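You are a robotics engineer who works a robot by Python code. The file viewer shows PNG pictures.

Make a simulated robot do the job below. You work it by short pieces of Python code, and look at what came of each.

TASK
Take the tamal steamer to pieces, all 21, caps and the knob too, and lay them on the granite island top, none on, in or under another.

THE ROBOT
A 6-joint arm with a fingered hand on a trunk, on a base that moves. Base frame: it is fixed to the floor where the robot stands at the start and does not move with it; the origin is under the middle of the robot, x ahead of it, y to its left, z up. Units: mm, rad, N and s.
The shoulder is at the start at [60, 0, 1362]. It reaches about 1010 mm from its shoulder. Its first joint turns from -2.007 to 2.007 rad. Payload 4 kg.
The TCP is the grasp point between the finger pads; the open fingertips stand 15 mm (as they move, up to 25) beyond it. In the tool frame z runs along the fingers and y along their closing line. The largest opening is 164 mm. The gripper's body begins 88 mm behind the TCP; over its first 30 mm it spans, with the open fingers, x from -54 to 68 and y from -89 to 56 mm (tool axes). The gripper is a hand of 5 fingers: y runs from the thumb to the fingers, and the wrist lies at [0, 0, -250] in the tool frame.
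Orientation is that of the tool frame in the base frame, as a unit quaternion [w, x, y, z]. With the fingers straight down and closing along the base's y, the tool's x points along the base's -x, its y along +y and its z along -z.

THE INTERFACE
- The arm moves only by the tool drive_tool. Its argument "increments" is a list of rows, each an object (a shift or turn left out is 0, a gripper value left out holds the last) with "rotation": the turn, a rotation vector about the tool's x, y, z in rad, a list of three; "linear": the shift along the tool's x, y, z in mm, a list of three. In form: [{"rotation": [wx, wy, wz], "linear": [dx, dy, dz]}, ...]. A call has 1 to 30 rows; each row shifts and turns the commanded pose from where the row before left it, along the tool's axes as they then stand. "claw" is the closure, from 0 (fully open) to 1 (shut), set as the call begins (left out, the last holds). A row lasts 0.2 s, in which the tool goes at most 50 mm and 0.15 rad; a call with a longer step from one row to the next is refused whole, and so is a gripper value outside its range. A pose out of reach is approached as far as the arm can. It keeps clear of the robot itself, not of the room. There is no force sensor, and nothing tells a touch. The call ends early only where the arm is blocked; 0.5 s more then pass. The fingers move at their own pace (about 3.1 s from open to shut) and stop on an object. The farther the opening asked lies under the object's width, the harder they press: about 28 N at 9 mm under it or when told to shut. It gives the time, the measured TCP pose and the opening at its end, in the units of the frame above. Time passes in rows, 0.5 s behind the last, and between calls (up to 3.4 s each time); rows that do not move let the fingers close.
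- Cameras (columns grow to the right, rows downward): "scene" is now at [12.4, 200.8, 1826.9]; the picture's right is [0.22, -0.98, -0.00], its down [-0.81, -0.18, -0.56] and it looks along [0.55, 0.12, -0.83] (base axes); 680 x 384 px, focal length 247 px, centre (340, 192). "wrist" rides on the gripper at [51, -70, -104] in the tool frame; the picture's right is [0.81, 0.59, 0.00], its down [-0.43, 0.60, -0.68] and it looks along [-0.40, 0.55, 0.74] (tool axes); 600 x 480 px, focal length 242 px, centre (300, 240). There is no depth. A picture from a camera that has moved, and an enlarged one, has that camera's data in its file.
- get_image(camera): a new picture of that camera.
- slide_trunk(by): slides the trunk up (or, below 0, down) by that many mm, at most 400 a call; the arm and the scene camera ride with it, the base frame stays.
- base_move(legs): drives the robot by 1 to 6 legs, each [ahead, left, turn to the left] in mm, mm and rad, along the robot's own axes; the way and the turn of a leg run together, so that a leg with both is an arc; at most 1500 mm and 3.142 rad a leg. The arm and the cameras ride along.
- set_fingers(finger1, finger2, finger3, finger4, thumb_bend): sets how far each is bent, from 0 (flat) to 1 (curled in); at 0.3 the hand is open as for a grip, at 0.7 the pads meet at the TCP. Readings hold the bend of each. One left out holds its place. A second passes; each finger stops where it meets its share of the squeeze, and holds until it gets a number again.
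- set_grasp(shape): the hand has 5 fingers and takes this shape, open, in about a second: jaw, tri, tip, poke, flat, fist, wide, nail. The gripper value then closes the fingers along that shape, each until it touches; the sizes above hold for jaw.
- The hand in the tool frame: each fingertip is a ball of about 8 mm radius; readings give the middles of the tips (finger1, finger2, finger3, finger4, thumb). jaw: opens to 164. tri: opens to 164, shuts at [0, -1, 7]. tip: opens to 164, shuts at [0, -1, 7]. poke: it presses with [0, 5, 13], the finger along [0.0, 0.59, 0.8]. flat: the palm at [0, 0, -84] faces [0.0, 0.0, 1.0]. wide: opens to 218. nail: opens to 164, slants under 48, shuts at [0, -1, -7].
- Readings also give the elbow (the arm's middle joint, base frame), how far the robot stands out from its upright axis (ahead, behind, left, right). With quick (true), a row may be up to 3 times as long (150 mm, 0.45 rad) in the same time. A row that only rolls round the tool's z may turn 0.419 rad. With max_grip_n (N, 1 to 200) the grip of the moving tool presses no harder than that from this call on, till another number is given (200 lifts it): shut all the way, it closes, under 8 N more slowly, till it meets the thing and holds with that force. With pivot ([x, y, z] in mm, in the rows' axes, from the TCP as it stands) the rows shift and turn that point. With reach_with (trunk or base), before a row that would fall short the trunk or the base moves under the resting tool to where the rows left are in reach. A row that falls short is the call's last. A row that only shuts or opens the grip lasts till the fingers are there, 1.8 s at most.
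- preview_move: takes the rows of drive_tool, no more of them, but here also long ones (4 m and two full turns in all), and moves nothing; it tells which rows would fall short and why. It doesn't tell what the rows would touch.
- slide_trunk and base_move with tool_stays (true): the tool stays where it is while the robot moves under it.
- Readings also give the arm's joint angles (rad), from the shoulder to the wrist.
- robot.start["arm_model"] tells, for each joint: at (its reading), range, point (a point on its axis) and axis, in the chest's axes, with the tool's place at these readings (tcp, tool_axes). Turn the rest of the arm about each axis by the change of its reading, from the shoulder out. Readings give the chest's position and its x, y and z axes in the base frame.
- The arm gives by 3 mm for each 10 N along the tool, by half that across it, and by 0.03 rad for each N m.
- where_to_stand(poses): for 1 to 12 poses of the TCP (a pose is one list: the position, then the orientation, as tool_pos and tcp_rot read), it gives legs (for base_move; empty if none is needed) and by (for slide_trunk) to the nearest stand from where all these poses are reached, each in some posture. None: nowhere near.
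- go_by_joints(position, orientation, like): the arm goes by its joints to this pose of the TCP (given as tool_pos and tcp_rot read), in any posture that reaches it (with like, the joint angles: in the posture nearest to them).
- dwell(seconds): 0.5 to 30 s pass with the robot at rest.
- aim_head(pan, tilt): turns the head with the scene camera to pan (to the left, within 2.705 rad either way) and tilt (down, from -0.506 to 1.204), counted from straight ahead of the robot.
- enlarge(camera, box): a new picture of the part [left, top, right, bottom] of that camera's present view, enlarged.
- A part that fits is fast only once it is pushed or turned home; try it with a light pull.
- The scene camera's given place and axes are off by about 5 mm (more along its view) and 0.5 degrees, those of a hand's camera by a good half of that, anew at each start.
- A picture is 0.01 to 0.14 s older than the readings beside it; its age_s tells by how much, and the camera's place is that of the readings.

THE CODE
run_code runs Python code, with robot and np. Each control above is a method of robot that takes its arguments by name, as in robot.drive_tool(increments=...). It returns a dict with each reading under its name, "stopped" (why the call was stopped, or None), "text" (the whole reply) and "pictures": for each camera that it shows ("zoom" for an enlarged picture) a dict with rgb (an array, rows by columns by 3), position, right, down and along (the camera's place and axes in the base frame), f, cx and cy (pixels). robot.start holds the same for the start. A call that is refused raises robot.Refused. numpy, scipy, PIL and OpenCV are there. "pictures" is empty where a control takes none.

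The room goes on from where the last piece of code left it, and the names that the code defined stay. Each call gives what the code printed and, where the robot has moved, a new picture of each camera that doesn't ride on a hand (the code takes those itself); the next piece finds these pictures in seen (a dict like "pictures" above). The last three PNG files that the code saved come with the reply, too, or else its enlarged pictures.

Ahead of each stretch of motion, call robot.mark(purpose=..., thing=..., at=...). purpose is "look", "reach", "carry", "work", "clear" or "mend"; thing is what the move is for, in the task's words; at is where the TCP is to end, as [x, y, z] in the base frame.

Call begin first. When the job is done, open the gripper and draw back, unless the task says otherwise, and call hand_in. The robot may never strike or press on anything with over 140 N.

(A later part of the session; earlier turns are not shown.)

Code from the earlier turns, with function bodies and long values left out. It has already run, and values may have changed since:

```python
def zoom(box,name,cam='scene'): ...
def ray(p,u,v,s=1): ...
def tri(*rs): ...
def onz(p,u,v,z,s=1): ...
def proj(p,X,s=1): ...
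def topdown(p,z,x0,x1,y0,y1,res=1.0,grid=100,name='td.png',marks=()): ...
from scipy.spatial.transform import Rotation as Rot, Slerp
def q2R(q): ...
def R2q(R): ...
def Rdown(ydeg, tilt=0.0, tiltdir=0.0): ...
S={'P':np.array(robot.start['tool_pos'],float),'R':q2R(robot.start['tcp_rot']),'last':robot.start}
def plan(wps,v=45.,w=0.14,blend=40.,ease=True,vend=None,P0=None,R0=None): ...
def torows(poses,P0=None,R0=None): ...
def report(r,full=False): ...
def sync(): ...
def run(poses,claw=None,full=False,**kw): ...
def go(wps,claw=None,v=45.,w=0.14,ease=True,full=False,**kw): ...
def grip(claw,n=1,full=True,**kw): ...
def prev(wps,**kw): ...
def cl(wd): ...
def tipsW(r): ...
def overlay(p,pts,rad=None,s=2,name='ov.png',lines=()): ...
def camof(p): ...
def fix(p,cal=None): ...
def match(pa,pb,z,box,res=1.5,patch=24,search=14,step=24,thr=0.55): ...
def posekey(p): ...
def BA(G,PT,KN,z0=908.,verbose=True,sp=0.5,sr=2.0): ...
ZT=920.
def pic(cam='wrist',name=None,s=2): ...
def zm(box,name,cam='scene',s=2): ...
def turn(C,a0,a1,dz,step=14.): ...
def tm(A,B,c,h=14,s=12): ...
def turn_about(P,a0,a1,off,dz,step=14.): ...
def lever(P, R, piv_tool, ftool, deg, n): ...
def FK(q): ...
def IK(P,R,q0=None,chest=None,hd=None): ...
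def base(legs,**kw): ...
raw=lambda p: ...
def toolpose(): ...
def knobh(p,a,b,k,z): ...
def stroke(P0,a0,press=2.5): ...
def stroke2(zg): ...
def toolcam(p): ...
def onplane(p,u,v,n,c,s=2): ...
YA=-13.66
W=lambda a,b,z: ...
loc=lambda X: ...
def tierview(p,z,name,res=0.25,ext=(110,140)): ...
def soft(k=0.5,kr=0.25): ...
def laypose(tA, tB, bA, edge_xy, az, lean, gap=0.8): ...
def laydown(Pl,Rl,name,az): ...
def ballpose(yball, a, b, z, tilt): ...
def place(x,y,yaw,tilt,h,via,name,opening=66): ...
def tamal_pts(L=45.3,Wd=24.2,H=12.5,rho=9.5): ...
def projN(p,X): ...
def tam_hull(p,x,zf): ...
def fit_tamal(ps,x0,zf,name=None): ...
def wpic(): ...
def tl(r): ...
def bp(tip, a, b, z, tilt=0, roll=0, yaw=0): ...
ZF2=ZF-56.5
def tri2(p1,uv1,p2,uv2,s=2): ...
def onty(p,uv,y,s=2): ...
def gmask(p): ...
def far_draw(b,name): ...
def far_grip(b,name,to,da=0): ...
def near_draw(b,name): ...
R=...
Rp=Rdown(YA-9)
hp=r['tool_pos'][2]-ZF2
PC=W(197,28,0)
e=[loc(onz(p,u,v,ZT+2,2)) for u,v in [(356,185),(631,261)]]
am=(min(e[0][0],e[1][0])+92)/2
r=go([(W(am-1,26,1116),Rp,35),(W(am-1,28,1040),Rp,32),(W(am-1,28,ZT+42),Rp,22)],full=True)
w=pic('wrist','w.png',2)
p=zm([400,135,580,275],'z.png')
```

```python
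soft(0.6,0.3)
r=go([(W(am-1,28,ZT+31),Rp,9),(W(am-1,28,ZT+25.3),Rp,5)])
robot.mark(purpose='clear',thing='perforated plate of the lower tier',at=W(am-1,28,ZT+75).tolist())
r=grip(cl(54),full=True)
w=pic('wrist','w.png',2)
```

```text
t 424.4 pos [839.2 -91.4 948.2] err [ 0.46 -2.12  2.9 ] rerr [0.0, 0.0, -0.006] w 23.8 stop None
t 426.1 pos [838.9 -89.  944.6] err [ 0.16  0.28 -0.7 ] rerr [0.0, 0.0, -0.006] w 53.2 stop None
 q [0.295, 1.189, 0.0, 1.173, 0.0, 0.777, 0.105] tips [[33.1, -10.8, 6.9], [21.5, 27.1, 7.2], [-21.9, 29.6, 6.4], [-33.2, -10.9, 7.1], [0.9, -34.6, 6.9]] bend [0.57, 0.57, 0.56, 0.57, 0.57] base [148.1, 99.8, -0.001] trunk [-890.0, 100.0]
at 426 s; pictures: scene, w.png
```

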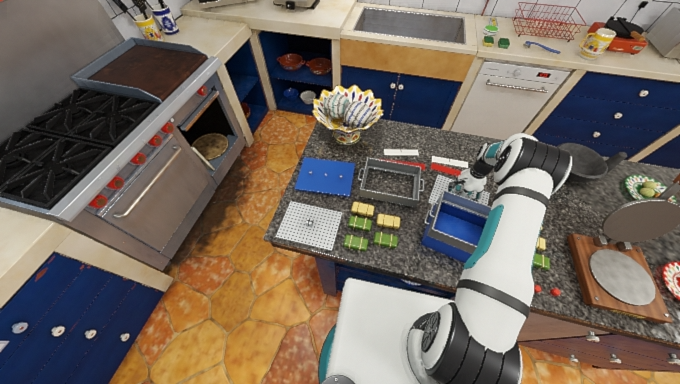

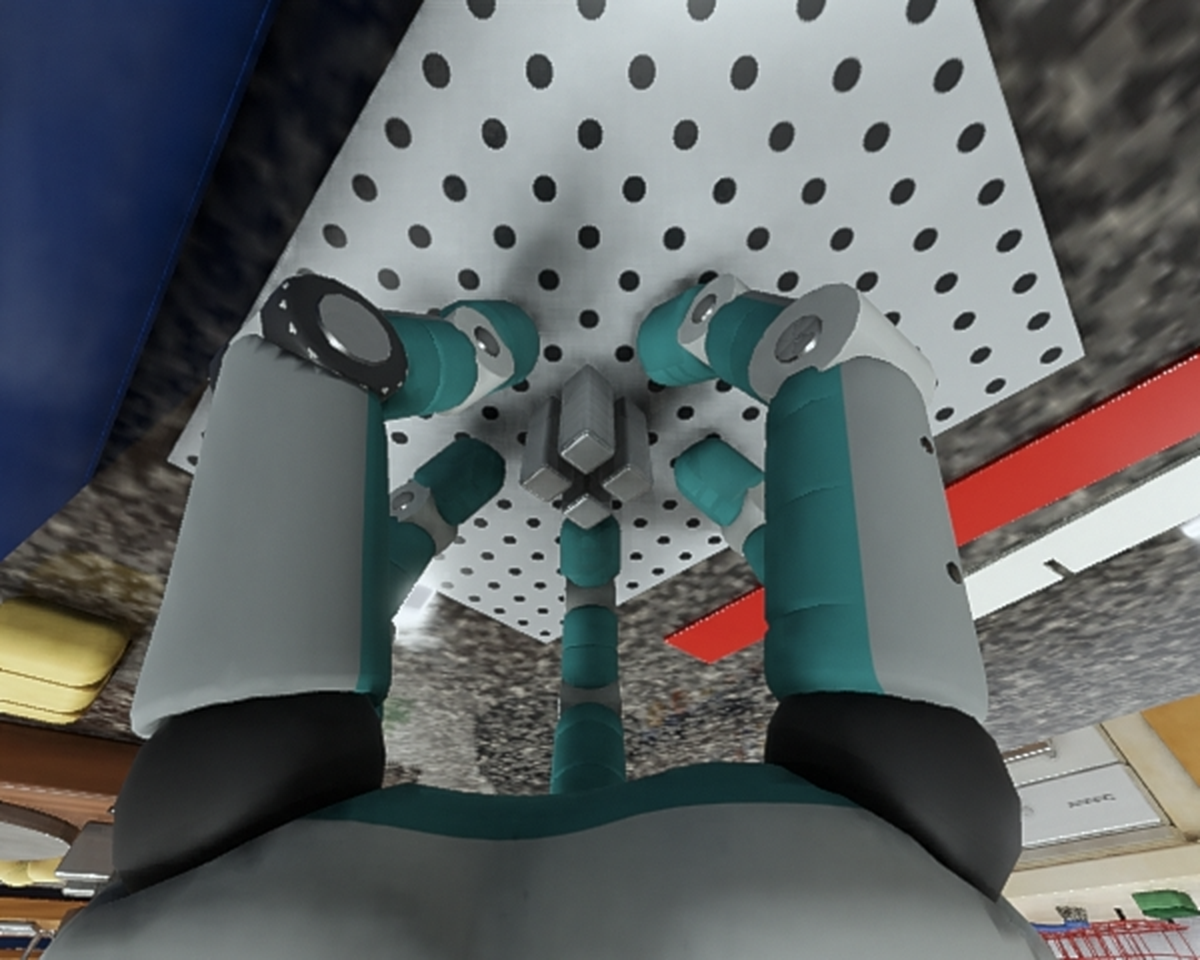

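```python
p=zm([520,130,680,330],'z.png')
topdown(p,ZT,450,1300,-900,-150,res=0.8,grid=100,name='td.png')
print(p['position'])
```

```text
[ 167.29  297.24 1825.7 ]
at 426 s; pictures: z.png, td.png
```

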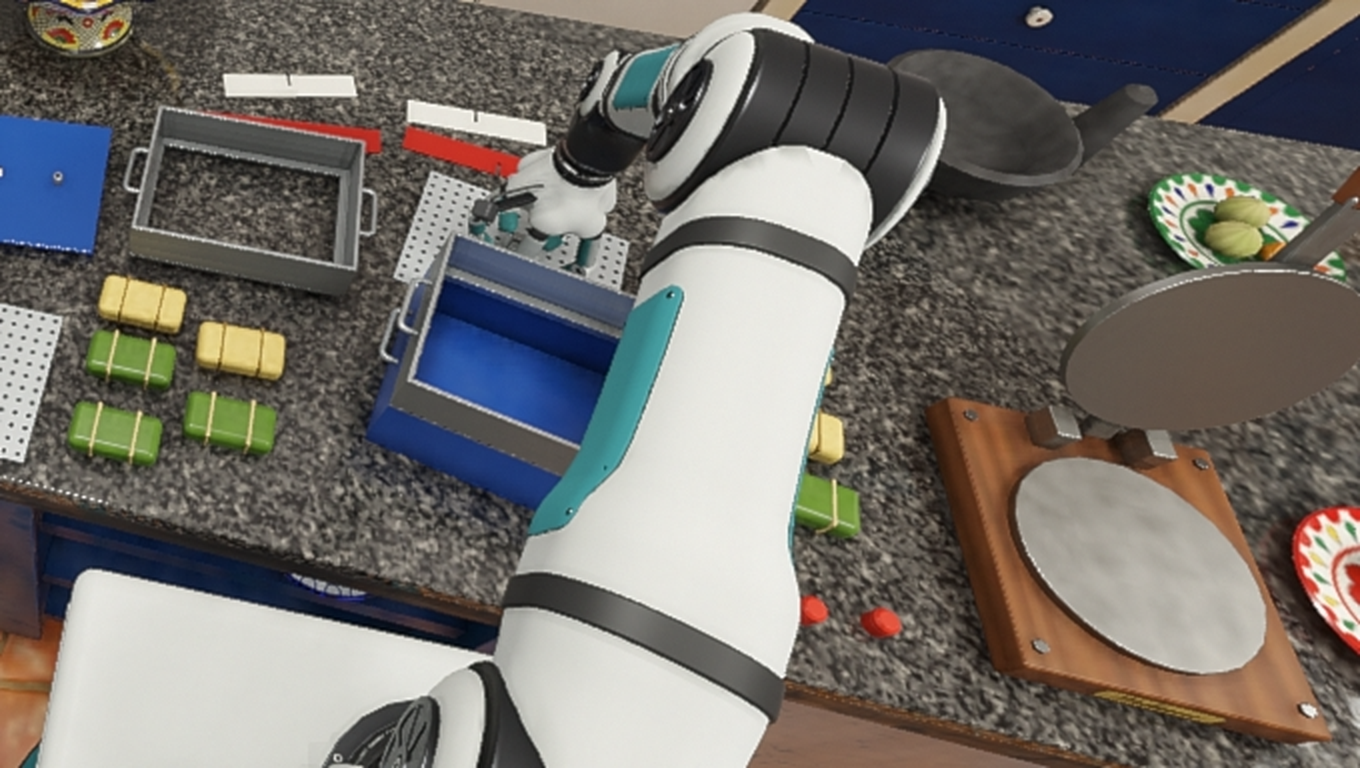

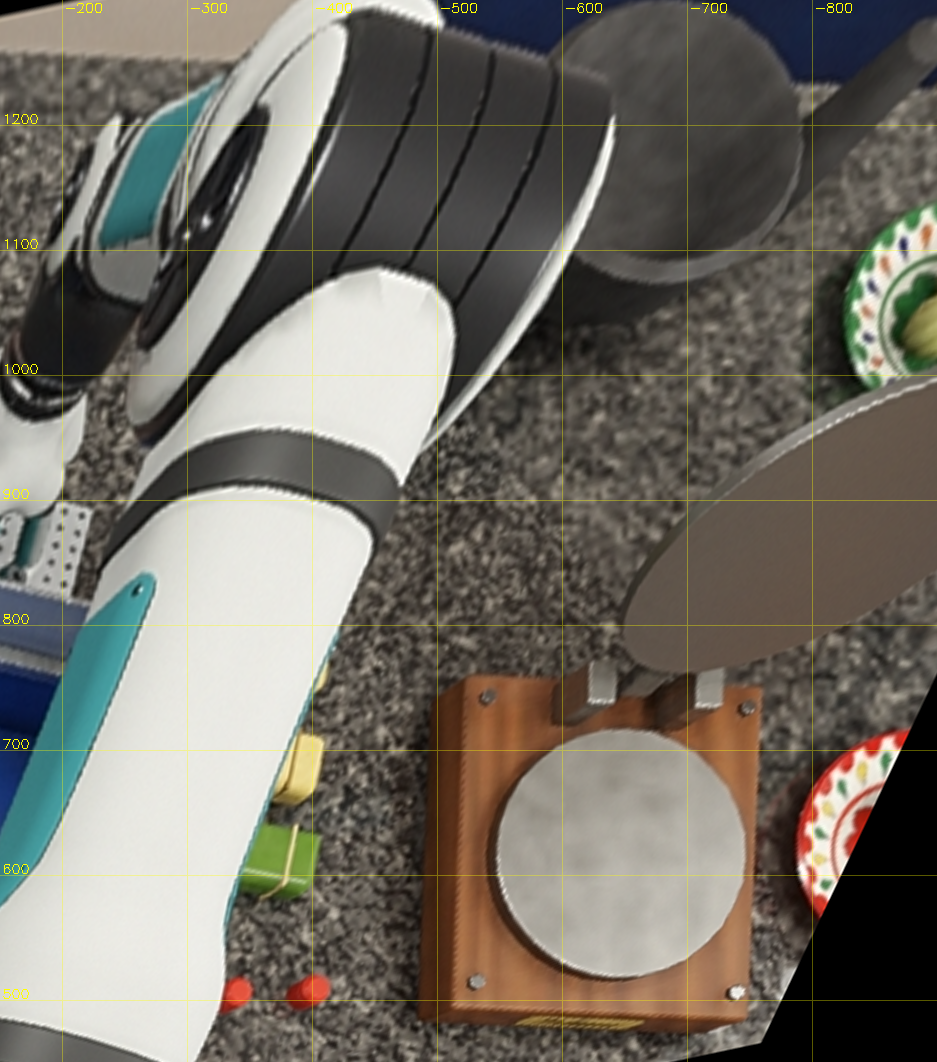

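```python
p=zm([440,260,680,384],'z.png'); p2=zm([240,230,460,384],'z2.png'); print(S['last']['stands out'])
for uv in [(0,0)]: pass
r=robot.where_to_stand(poses=[[903,-381,975]+list(Rot.from_matrix(Rdown(-10)).as_quat()[[3,0,1,2]]),[650,-72,1048]+list(Rot.from_matrix(Rdown(YA)).as_quat()[[3,0,1,2]])]); print(r['text'])
```

```text
[763.0, 341.0, 308.0, 308.0]
legs: None
by: None
at 426 s; pictures: scene, z.png, z2.png
```

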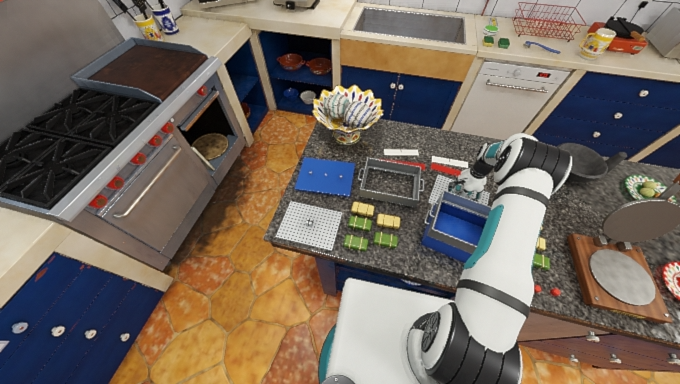

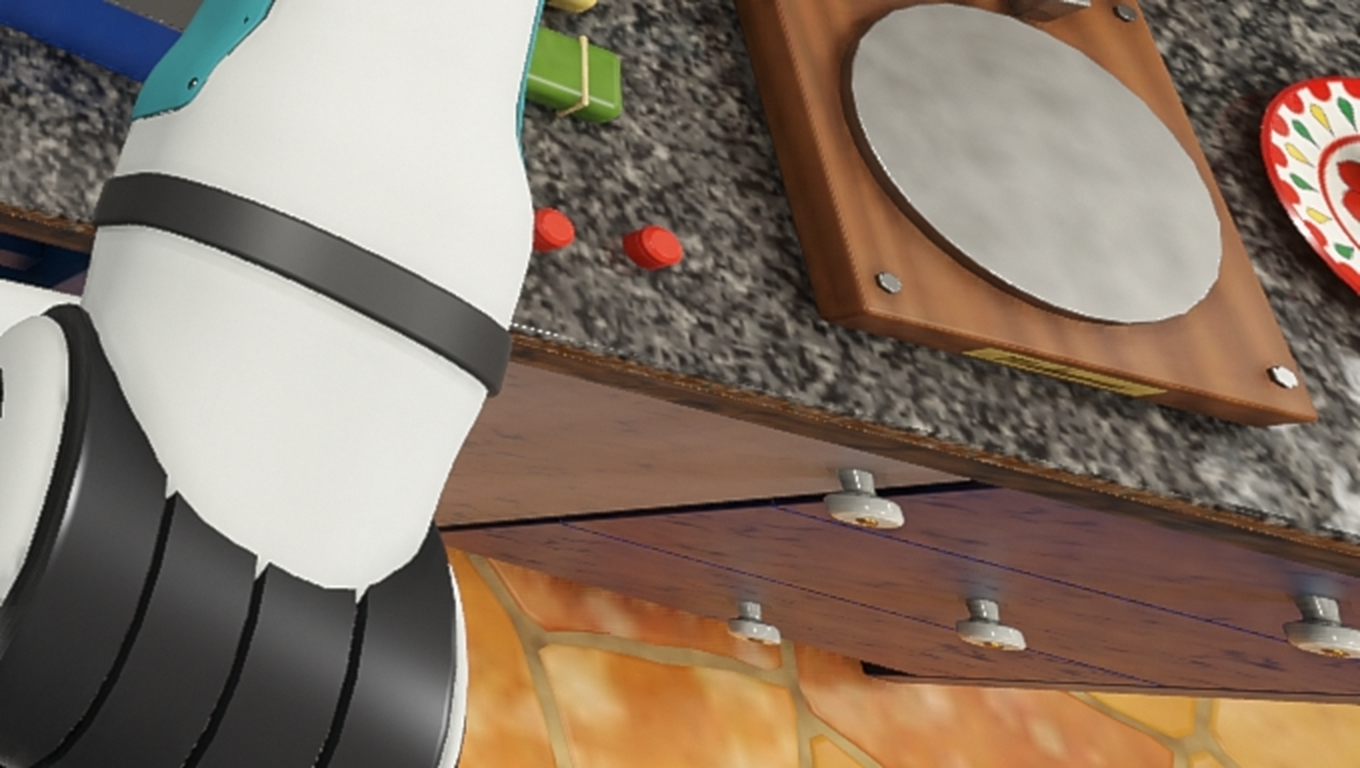

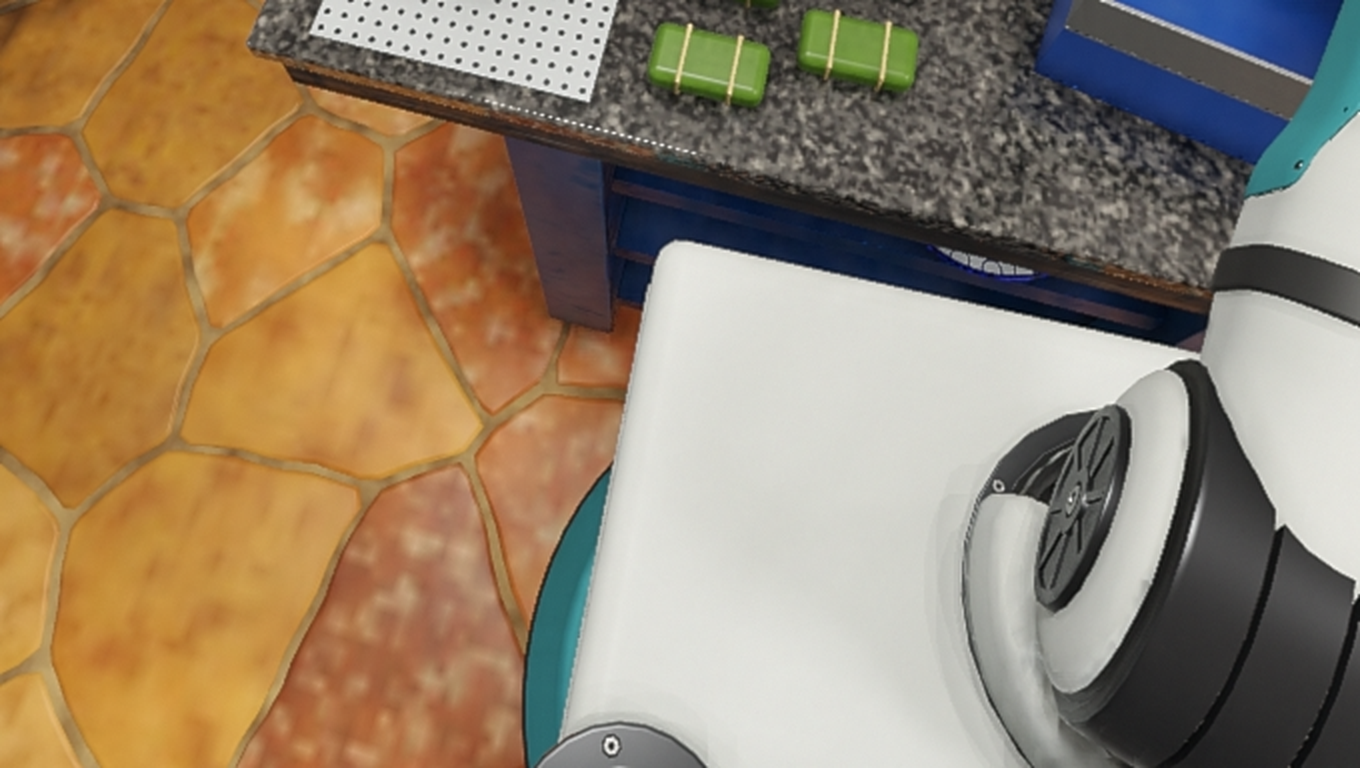

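```python
print([onz(p2,u,v,0,2).round() for u,v in [(551,315),(612,331)]], [onz(p,u,v,0,2).round() for u,v in [(866,674),(866,662)]])
for z in (80,100,120): print(z,[onz(p,u,v,z,2).round() for u,v in [(448,546),(640,604),(860,661)]])
for z in (150,250,330): print('rim',z,[np.linalg.norm(onz(p2,u,v,z,2)[:2]-[148,100]).round() for u,v in [(610,467),(545,570),(524,690)]])
for x in (455,440,425): print('knob',x,onplane(p,865,515,[1,0,0],x).round(),onplane(p,755,632,[1,0,0],x-12).round())
for ch in ([140,-150,1362],[138,-200,1362],[135,-250,1362]):
    print(ch,IK(np.array([900,-380,972.]),Rdown(-10),q0=[.3,1.3,0,.8,0,.8,0],chest=ch))
print(IK(np.array([912,-80,1085.]),Rdown(-10)))
```

```text
[array([506., 481.,   0.]), array([504., 393.,   0.])] [array([  434., -1209.,     0.]), array([  445., -1213.,     0.])]
80 [array([ 451., -747.,   80.]), array([ 438., -933.,   80.]), array([  433., -1141.,    80.])]
100 [array([ 448., -735.,  100.]), array([ 435., -919.,  100.]), array([  430., -1124.,   100.])]
120 [array([ 445., -723.,  120.]), array([ 432., -905.,  120.]), array([  427., -1108.,   120.])]
rim 150 [np.float64(310.0), np.float64(310.0), np.float64(305.0)]
rim 250 [np.float64(302.0), np.float64(304.0), np.float64(298.0)]
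rim 330 [np.float64(295.0), np.float64(298.0), np.float64(293.0)]
knob 455 [ 455. -754.  593.] [  443. -1073.    41.]
knob 440 [ 440. -699.  657.] [ 428. -999.  138.]
knob 425 [ 425. -644.  721.] [ 413. -924.  235.]
[140, -150, 1362] (array([ 0.32,  1.47,  0.  ,  0.53,  0.  ,  1.13, -0.14]), 0.0)
[138, -200, 1362] (array([ 0.25,  1.39,  0.  ,  0.69,  0.  ,  1.06, -0.08]), 0.0)
[135, -250, 1362] (array([ 0.18,  1.35,  0.  ,  0.77,  0.  ,  1.02, -0.01]), 0.0)
(array([ 0.25,  1.16,  0.  ,  0.84,  0.  ,  1.14, -0.08]), 0.0)
at 426 s; pictures: none, as the robot has not moved
```

```python
soft()
run(plan([(S['P']+[0,0,25],None,20),(S['P']+[3,0,75],None,35)],ease=False))
R0=Rdown(YA)
robot.mark(purpose='reach',thing='lower tier',at=W(9.5,0,1048).tolist())
r=go([(W(190,26,1100),Rdown(YA-7),40),(W(60,4,1108),R0,32),(W(9.5,0,1096),R0,22),(W(9.5,0,1072),R0,16)],claw=cl(138),full=True)
w=pic('wrist','w.png',2); tierview(w,1061,'tv.png'); print([loc(t).round(1).tolist() for t in tipsW(r)])
p=zm([400,135,600,300],'z.png')
```

```text
t 427.2 pos [ 840.3  -88.1 1021.6] err [-1.52  1.04  1.65] rerr [0.0, 0.0, -0.004] w 52.9 stop None
t 429.9 pos [ 649.8  -73.4 1071.4] err [-1.93 -0.76 -0.6 ] rerr [-0.002, -0.001, 0.0] w 137.4 stop None
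 q [0.379, 0.557, 0.0, 2.014, -0.002, 0.569, -0.14] tips [[72.8, -23.3, 6.6], [45.4, 62.1, 6.6], [-44.5, 61.6, 6.6], [-74.9, -23.7, 6.5], [0.4, -77.1, 6.0]] bend [0.36, 0.36, 0.36, 0.36, 0.36] base [148.1, 99.8, -0.001] trunk [-890.0, 100.0]
[[-15.5, 71.6, 1064.7], [69.9, 44.2, 1064.8], [69.4, -45.7, 1065.0], [-15.9, -76.1, 1065.0], [-69.3, -0.8, 1065.3]]
at 430 s; pictures: scene, w.png, tv.png, z.png
```

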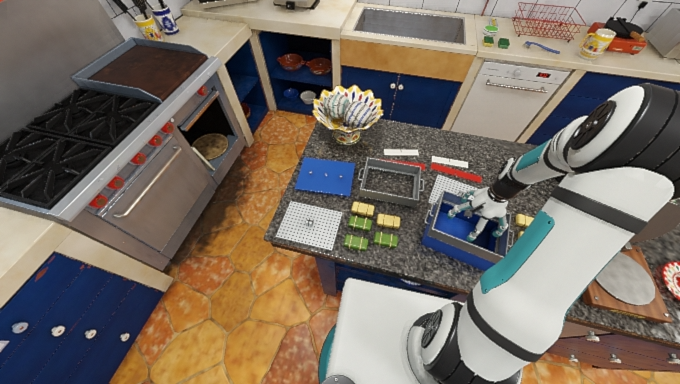

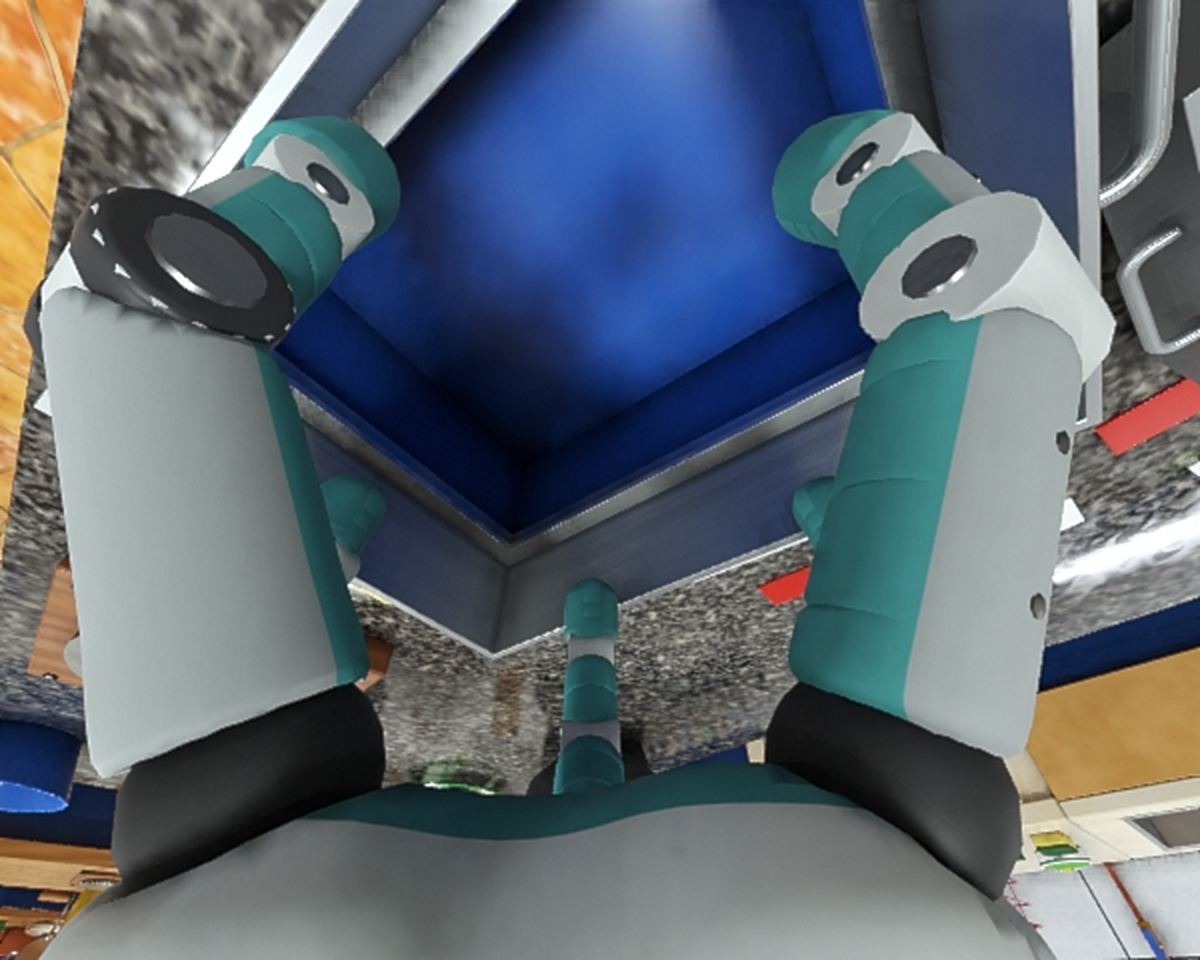

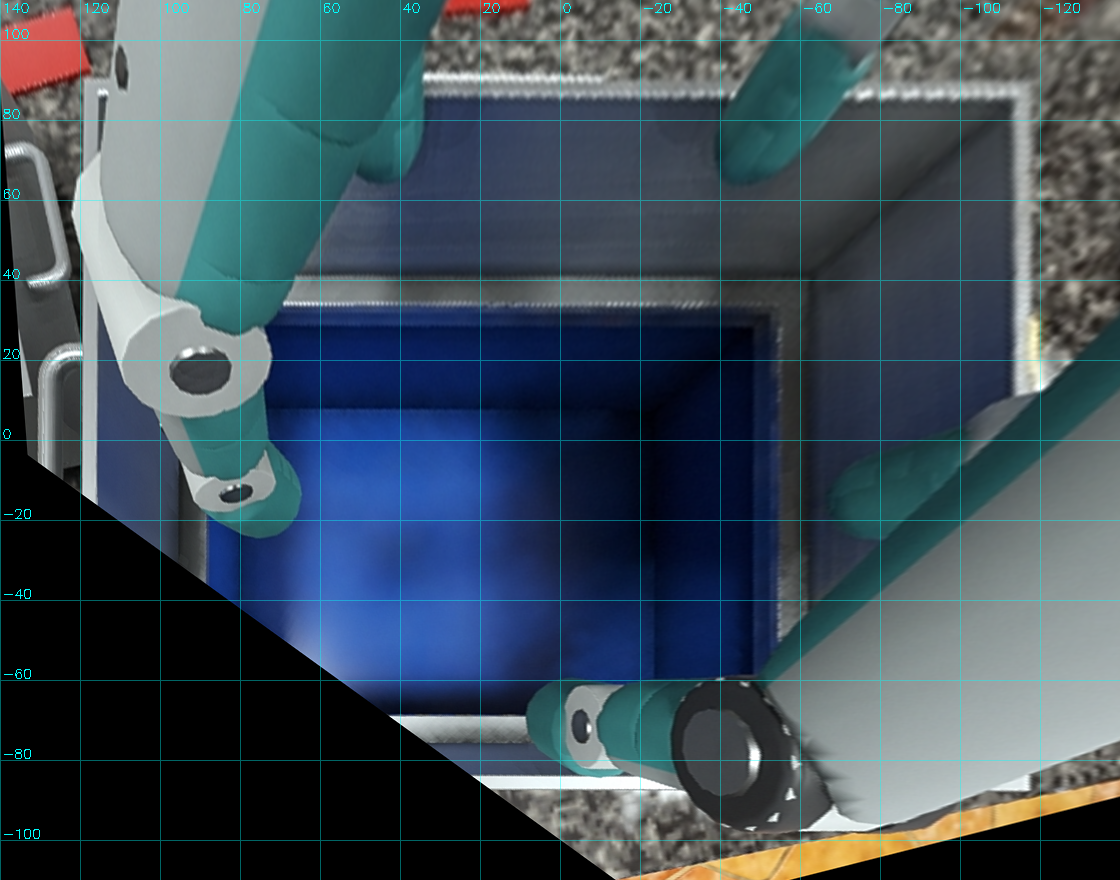

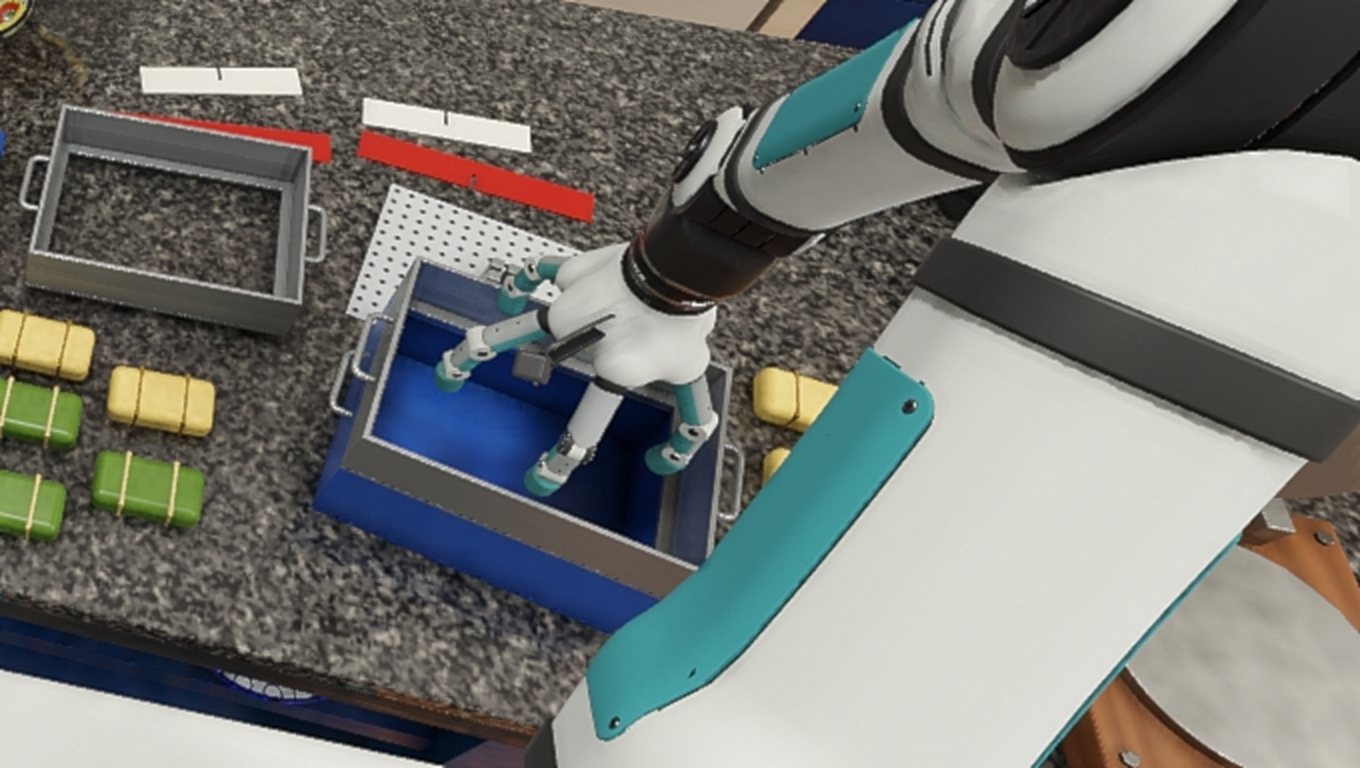

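```python
soft(0.5,0.3)
r=go([(W(9,0,1048),R0,12)],max_grip_n=25)
r=robot.set_fingers(thumb_bend=0.24,finger2=0.27,finger3=0.27); report(r,True); zg=r['tool_pos'][2]
robot.mark(purpose='carry',thing='lower tier',at=[900,-380,ZT+54])
r=go([(S['P']+[0,0,14],None,7),(S['P']+[0,0,36],None,12)],full=True)
w=pic('wrist','w.png',2); p=zm([420,165,550,270],'z.png')
```

```text
t 431.0 pos [ 652.7  -71.9 1047.9] err [ 1.45  0.63 -0.1 ] rerr [-0.002, -0.001, 0.0] w 137.4 stop None
t 432.3 pos [ 652.3  -71.9 1048.3] err [1.05 0.63 0.3 ] rerr [-0.003, 0.0, 0.0] w 81.5 stop None
 q [0.375, 0.609, 0.0, 2.0, -0.003, 0.531, -0.134] tips [[72.8, -23.3, 6.6], [51.1, 69.0, 6.9], [-51.6, 67.7, 7.6], [-74.9, -23.7, 6.5], [-0.2, -86.5, 6.2]] bend [0.36, 0.32, 0.32, 0.36, 0.33] base [148.1, 99.8, -0.001] trunk [-890.0, 100.0]
t 434.1 pos [ 653.2  -72.8 1085.3] err [ 1.95 -0.27  1.3 ] rerr [-0.004, -0.001, 0.002] w 78.9 stop None
 q [0.375, 0.527, 0.0, 2.014, -0.002, 0.595, -0.136] tips [[72.8, -23.3, 6.6], [53.1, 72.7, 6.3], [-51.7, 73.3, 5.9], [-74.9, -23.7, 6.5], [-0.3, -82.6, 7.1]] bend [0.36, 0.3, 0.3, 0.36, 0.33] base [148.2, 99.8, -0.001] trunk [-890.0, 100.0]
at 434 s; pictures: scene, w.png, z.png
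```

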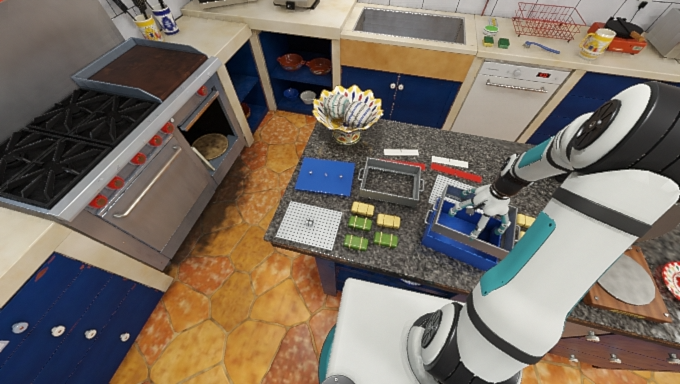

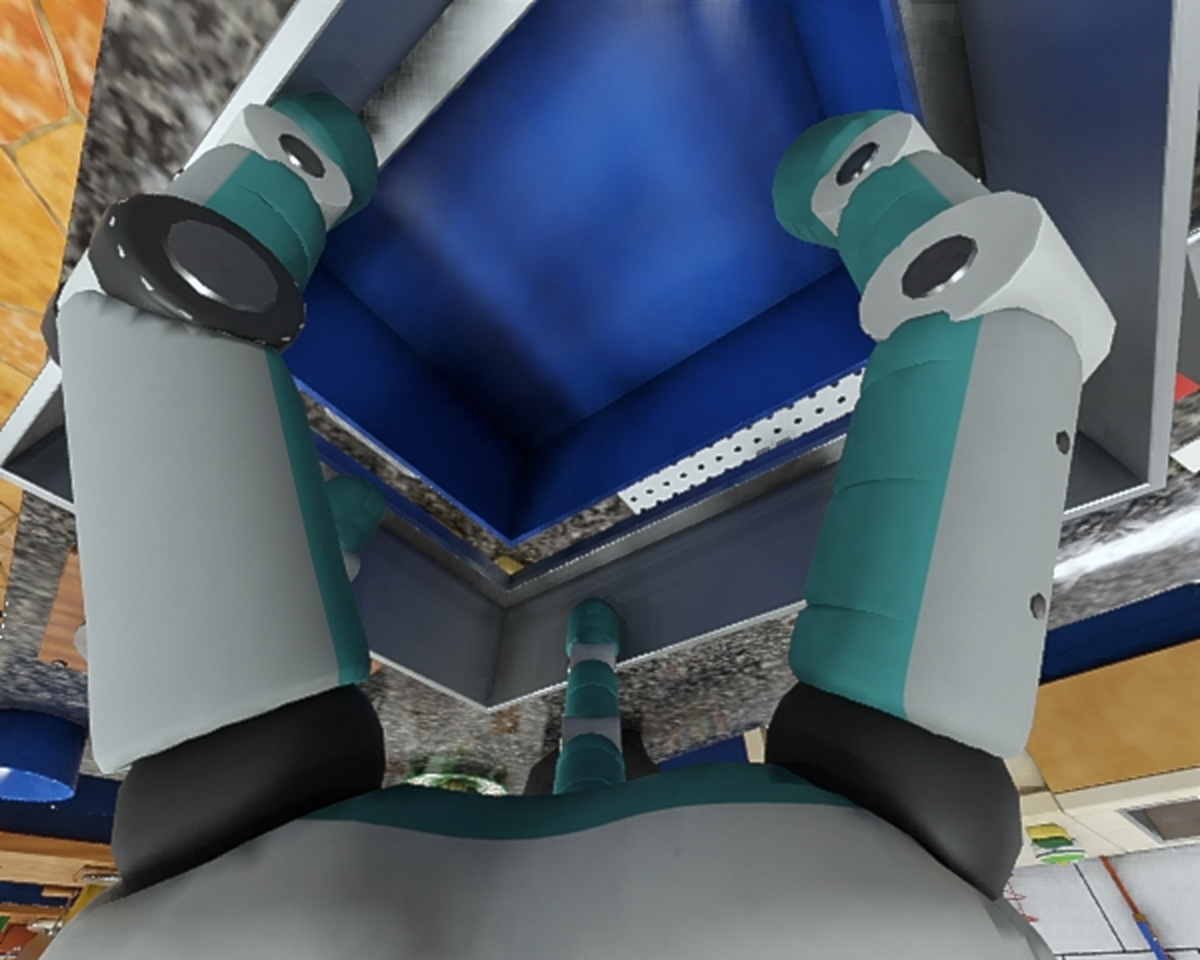

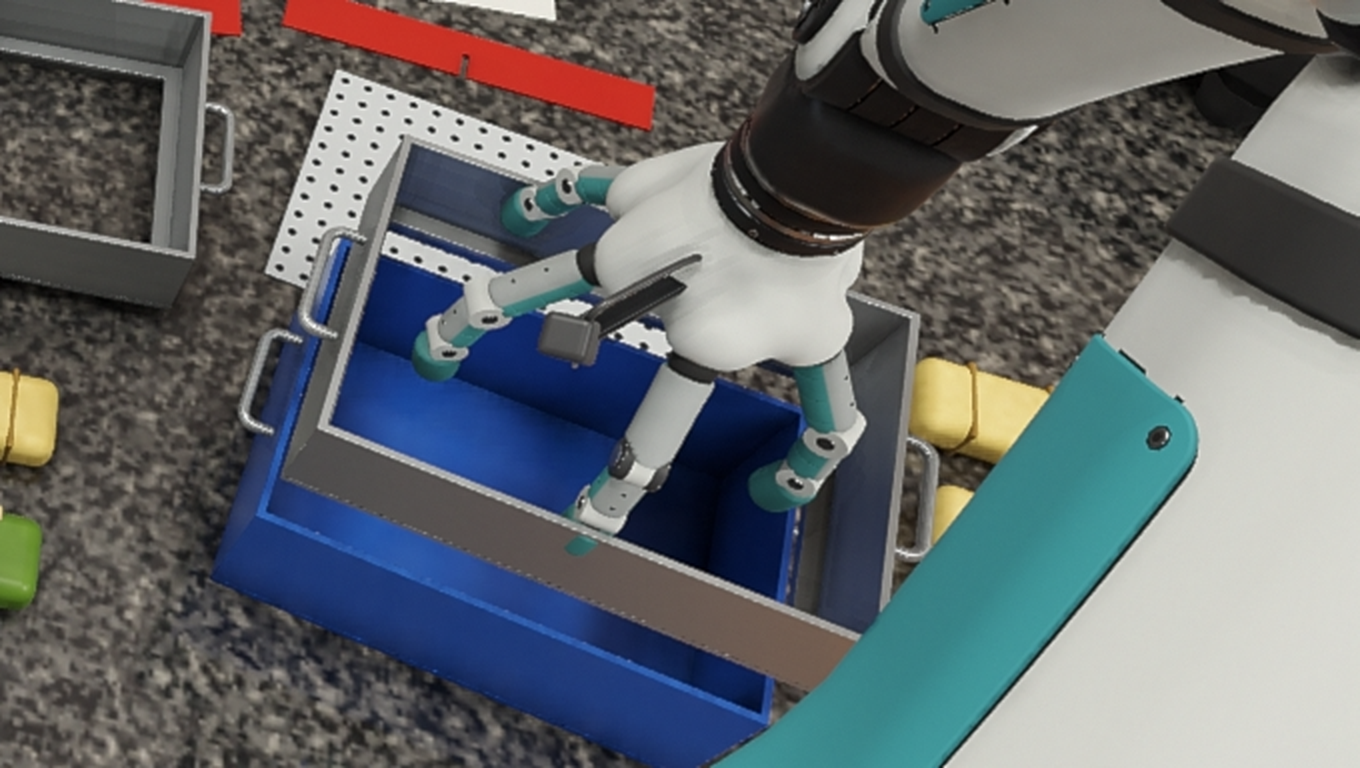

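```python
RD=Rdown(-10)
soft()
r=go([(S['P']+[25,-4,6],None,22),([910,-110,1090],RD,40)],full=True)
if not r['stopped']:
    r=base([[-10,-270,0]]); print(r['text'][:400])
w=pic('wrist','w.png',2); p=pic('scene','s.png',2); topdown(p,ZT,450,1250,-750,250,res=0.9,grid=100,name='td.png')
```

```text
t 436.3 pos [ 909.9 -111.1 1091. ] err [-0.1 -1.1  1. ] rerr [0.003, 0.003, -0.002] w 78.9 stop None
 q [0.295, 1.173, 0.0, 0.798, 0.002, 1.176, -0.117] tips [[72.8, -23.3, 6.6], [53.1, 72.7, 6.3], [-51.7, 73.3, 5.9], [-74.9, -23.7, 6.5], [-0.3, -82.6, 7.1]] bend [0.36, 0.3, 0.3, 0.36, 0.33] base [148.1, 99.8, -0.001] trunk [-890.0, 100.0]
base [139.1, -166.0, 0.001] chest [144.0, -165.6, 1361.4] [1.0, 0.0005, -0.0026] stop None
t 438.3 pos [ 899.2 -376.5 1089.6] err [0. 0. 0.] rerr [0.0, 0.0, 0.0] w 78.9 stop None
time: 438.3
tool_pos: [899.2, -376.5, 1089.6]
tcp_rot: [-0.001, 0.767, 0.642, 0.0]
width: 78.9
shape: fingers
bend: [0.36, 0.3, 0.3, 0.36, 0.33]
fingertips: [[72.8, -23.3, 6.6], [53.1, 72.7, 6.3], [-51.7, 73.3, 5.9], [-74.9, -23.7, 6.5], [-0.3, -82.6, 7.1]]
joint angles: [0.295, 1.171, 0.0, 0.801, 0.002, 1.171, -0.117]
elbow: [523.3, -266.0, 1464.3]
trunk travel left (down, up): [-890.0, 100.0]
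ro
at 438 s; pictures: scene, w.png, s.png, td.png
```

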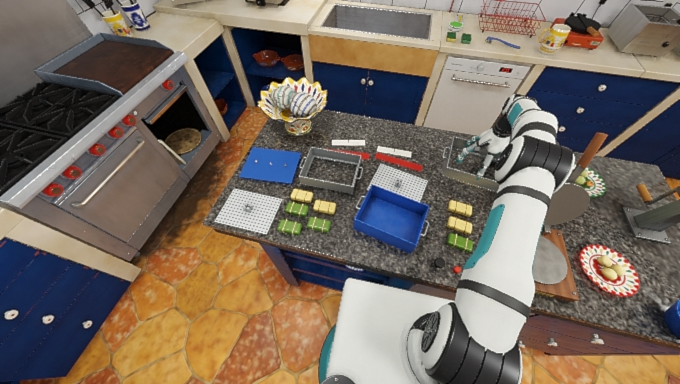

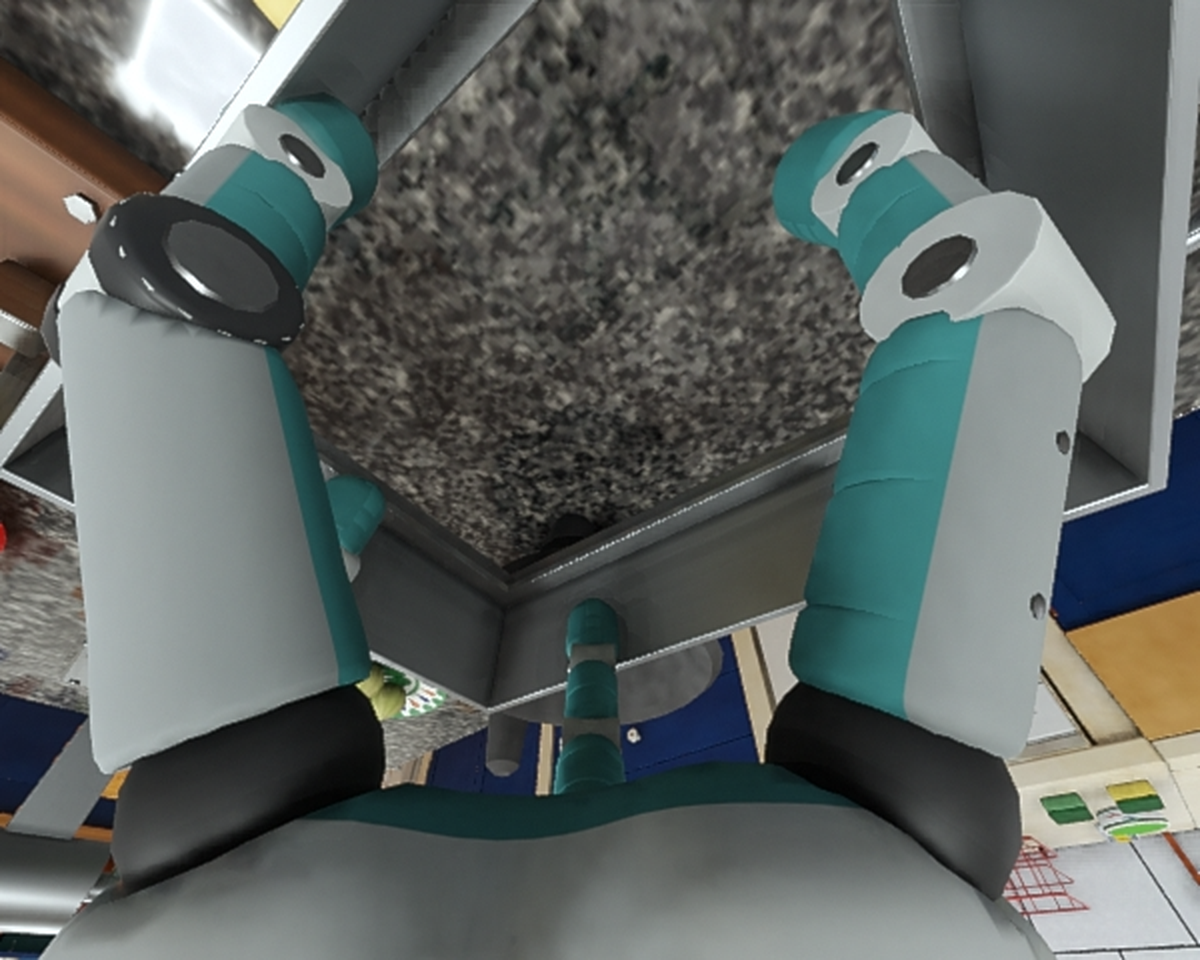

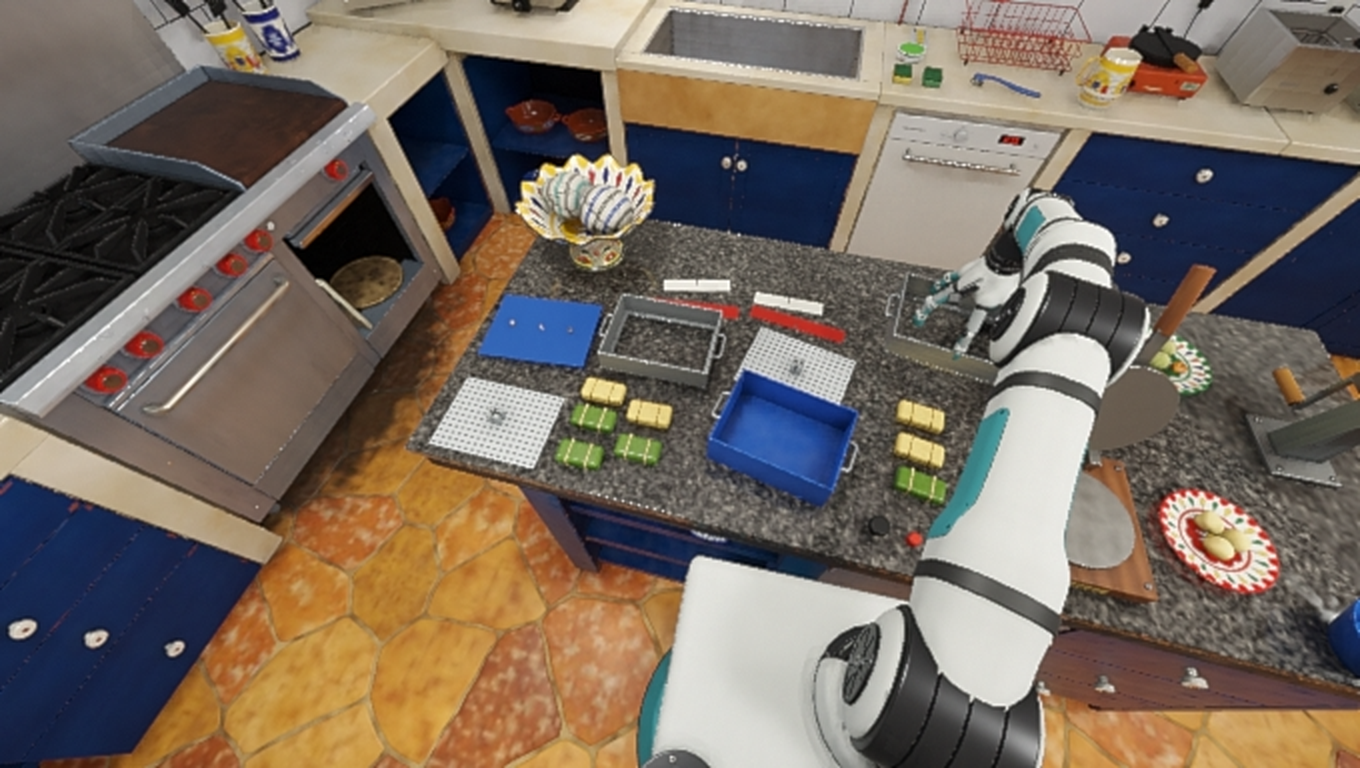

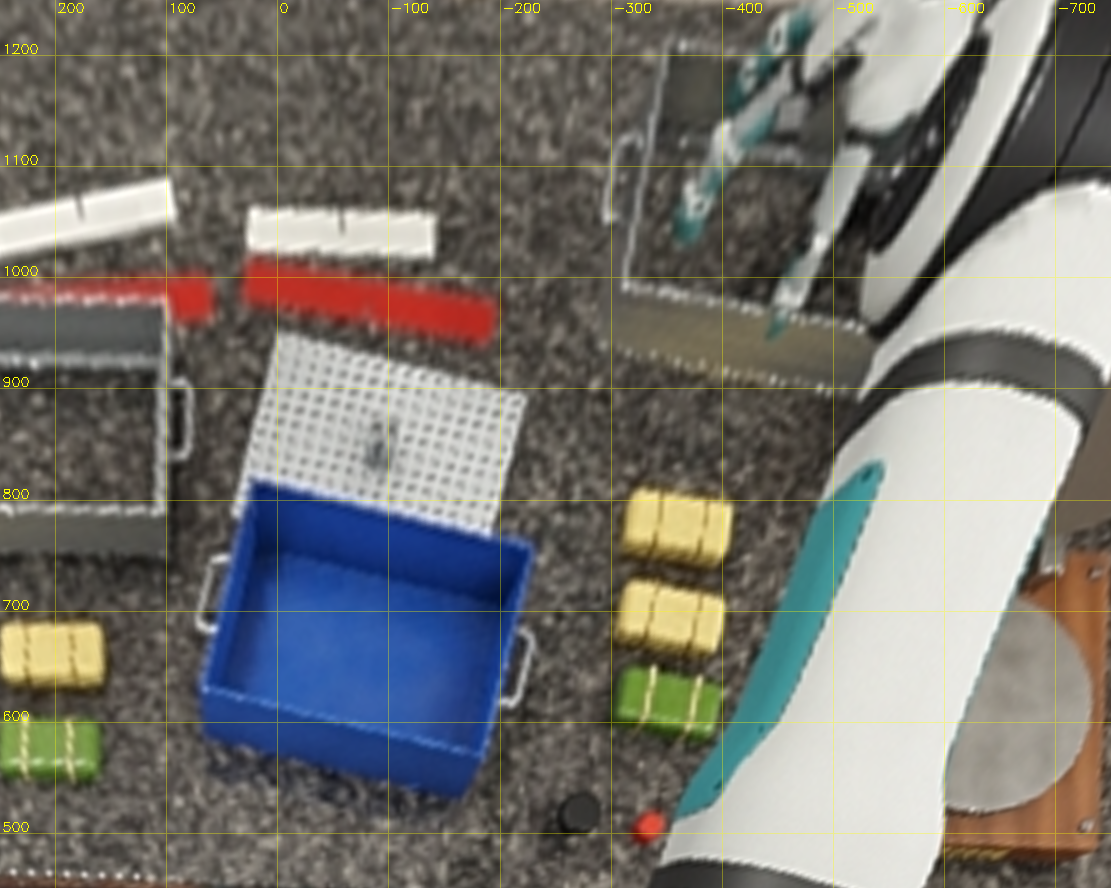

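```python
print(IK(np.array([902,-384,972.]),RD))
robot.mark(purpose='carry',thing='lower tier',at=[902,-384,ZT+54])
r=go([([902,-384,1040],RD,28),([902,-384,ZT+66],RD,20)])
p=zm([400,120,540,260],'z.png')
soft(0.6,0.3)
r=go([([902,-384,ZT+52.5],RD,6)],full=True)
w=pic('wrist','w.png',2)
```

```text
(array([ 0.3 ,  1.43,  0.  ,  0.61,  0.  ,  1.1 , -0.13]), 0.0)
t 440.8 pos [ 900.9 -384.2  987.3] err [-1.1 -0.2  1.3] rerr [0.003, 0.003, -0.002] w 78.8 stop None
t 442.1 pos [ 902.  -385.3  975.1] err [ 0.  -1.3  2.6] rerr [0.002, 0.007, -0.002] w 79.9 stop None
 q [0.3, 1.424, 0.0, 0.616, 0.002, 1.107, -0.122] tips [[72.8, -23.3, 6.6], [53.8, 72.2, 6.5], [-54.1, 70.3, 7.0], [-74.9, -23.7, 6.5], [-0.5, -84.1, 7.8]] bend [0.36, 0.3, 0.3, 0.36, 0.33] base [139.2, -166.2, 0.001] trunk [-890.0, 100.0]
at 442 s; pictures: scene, z.png, w.png
```

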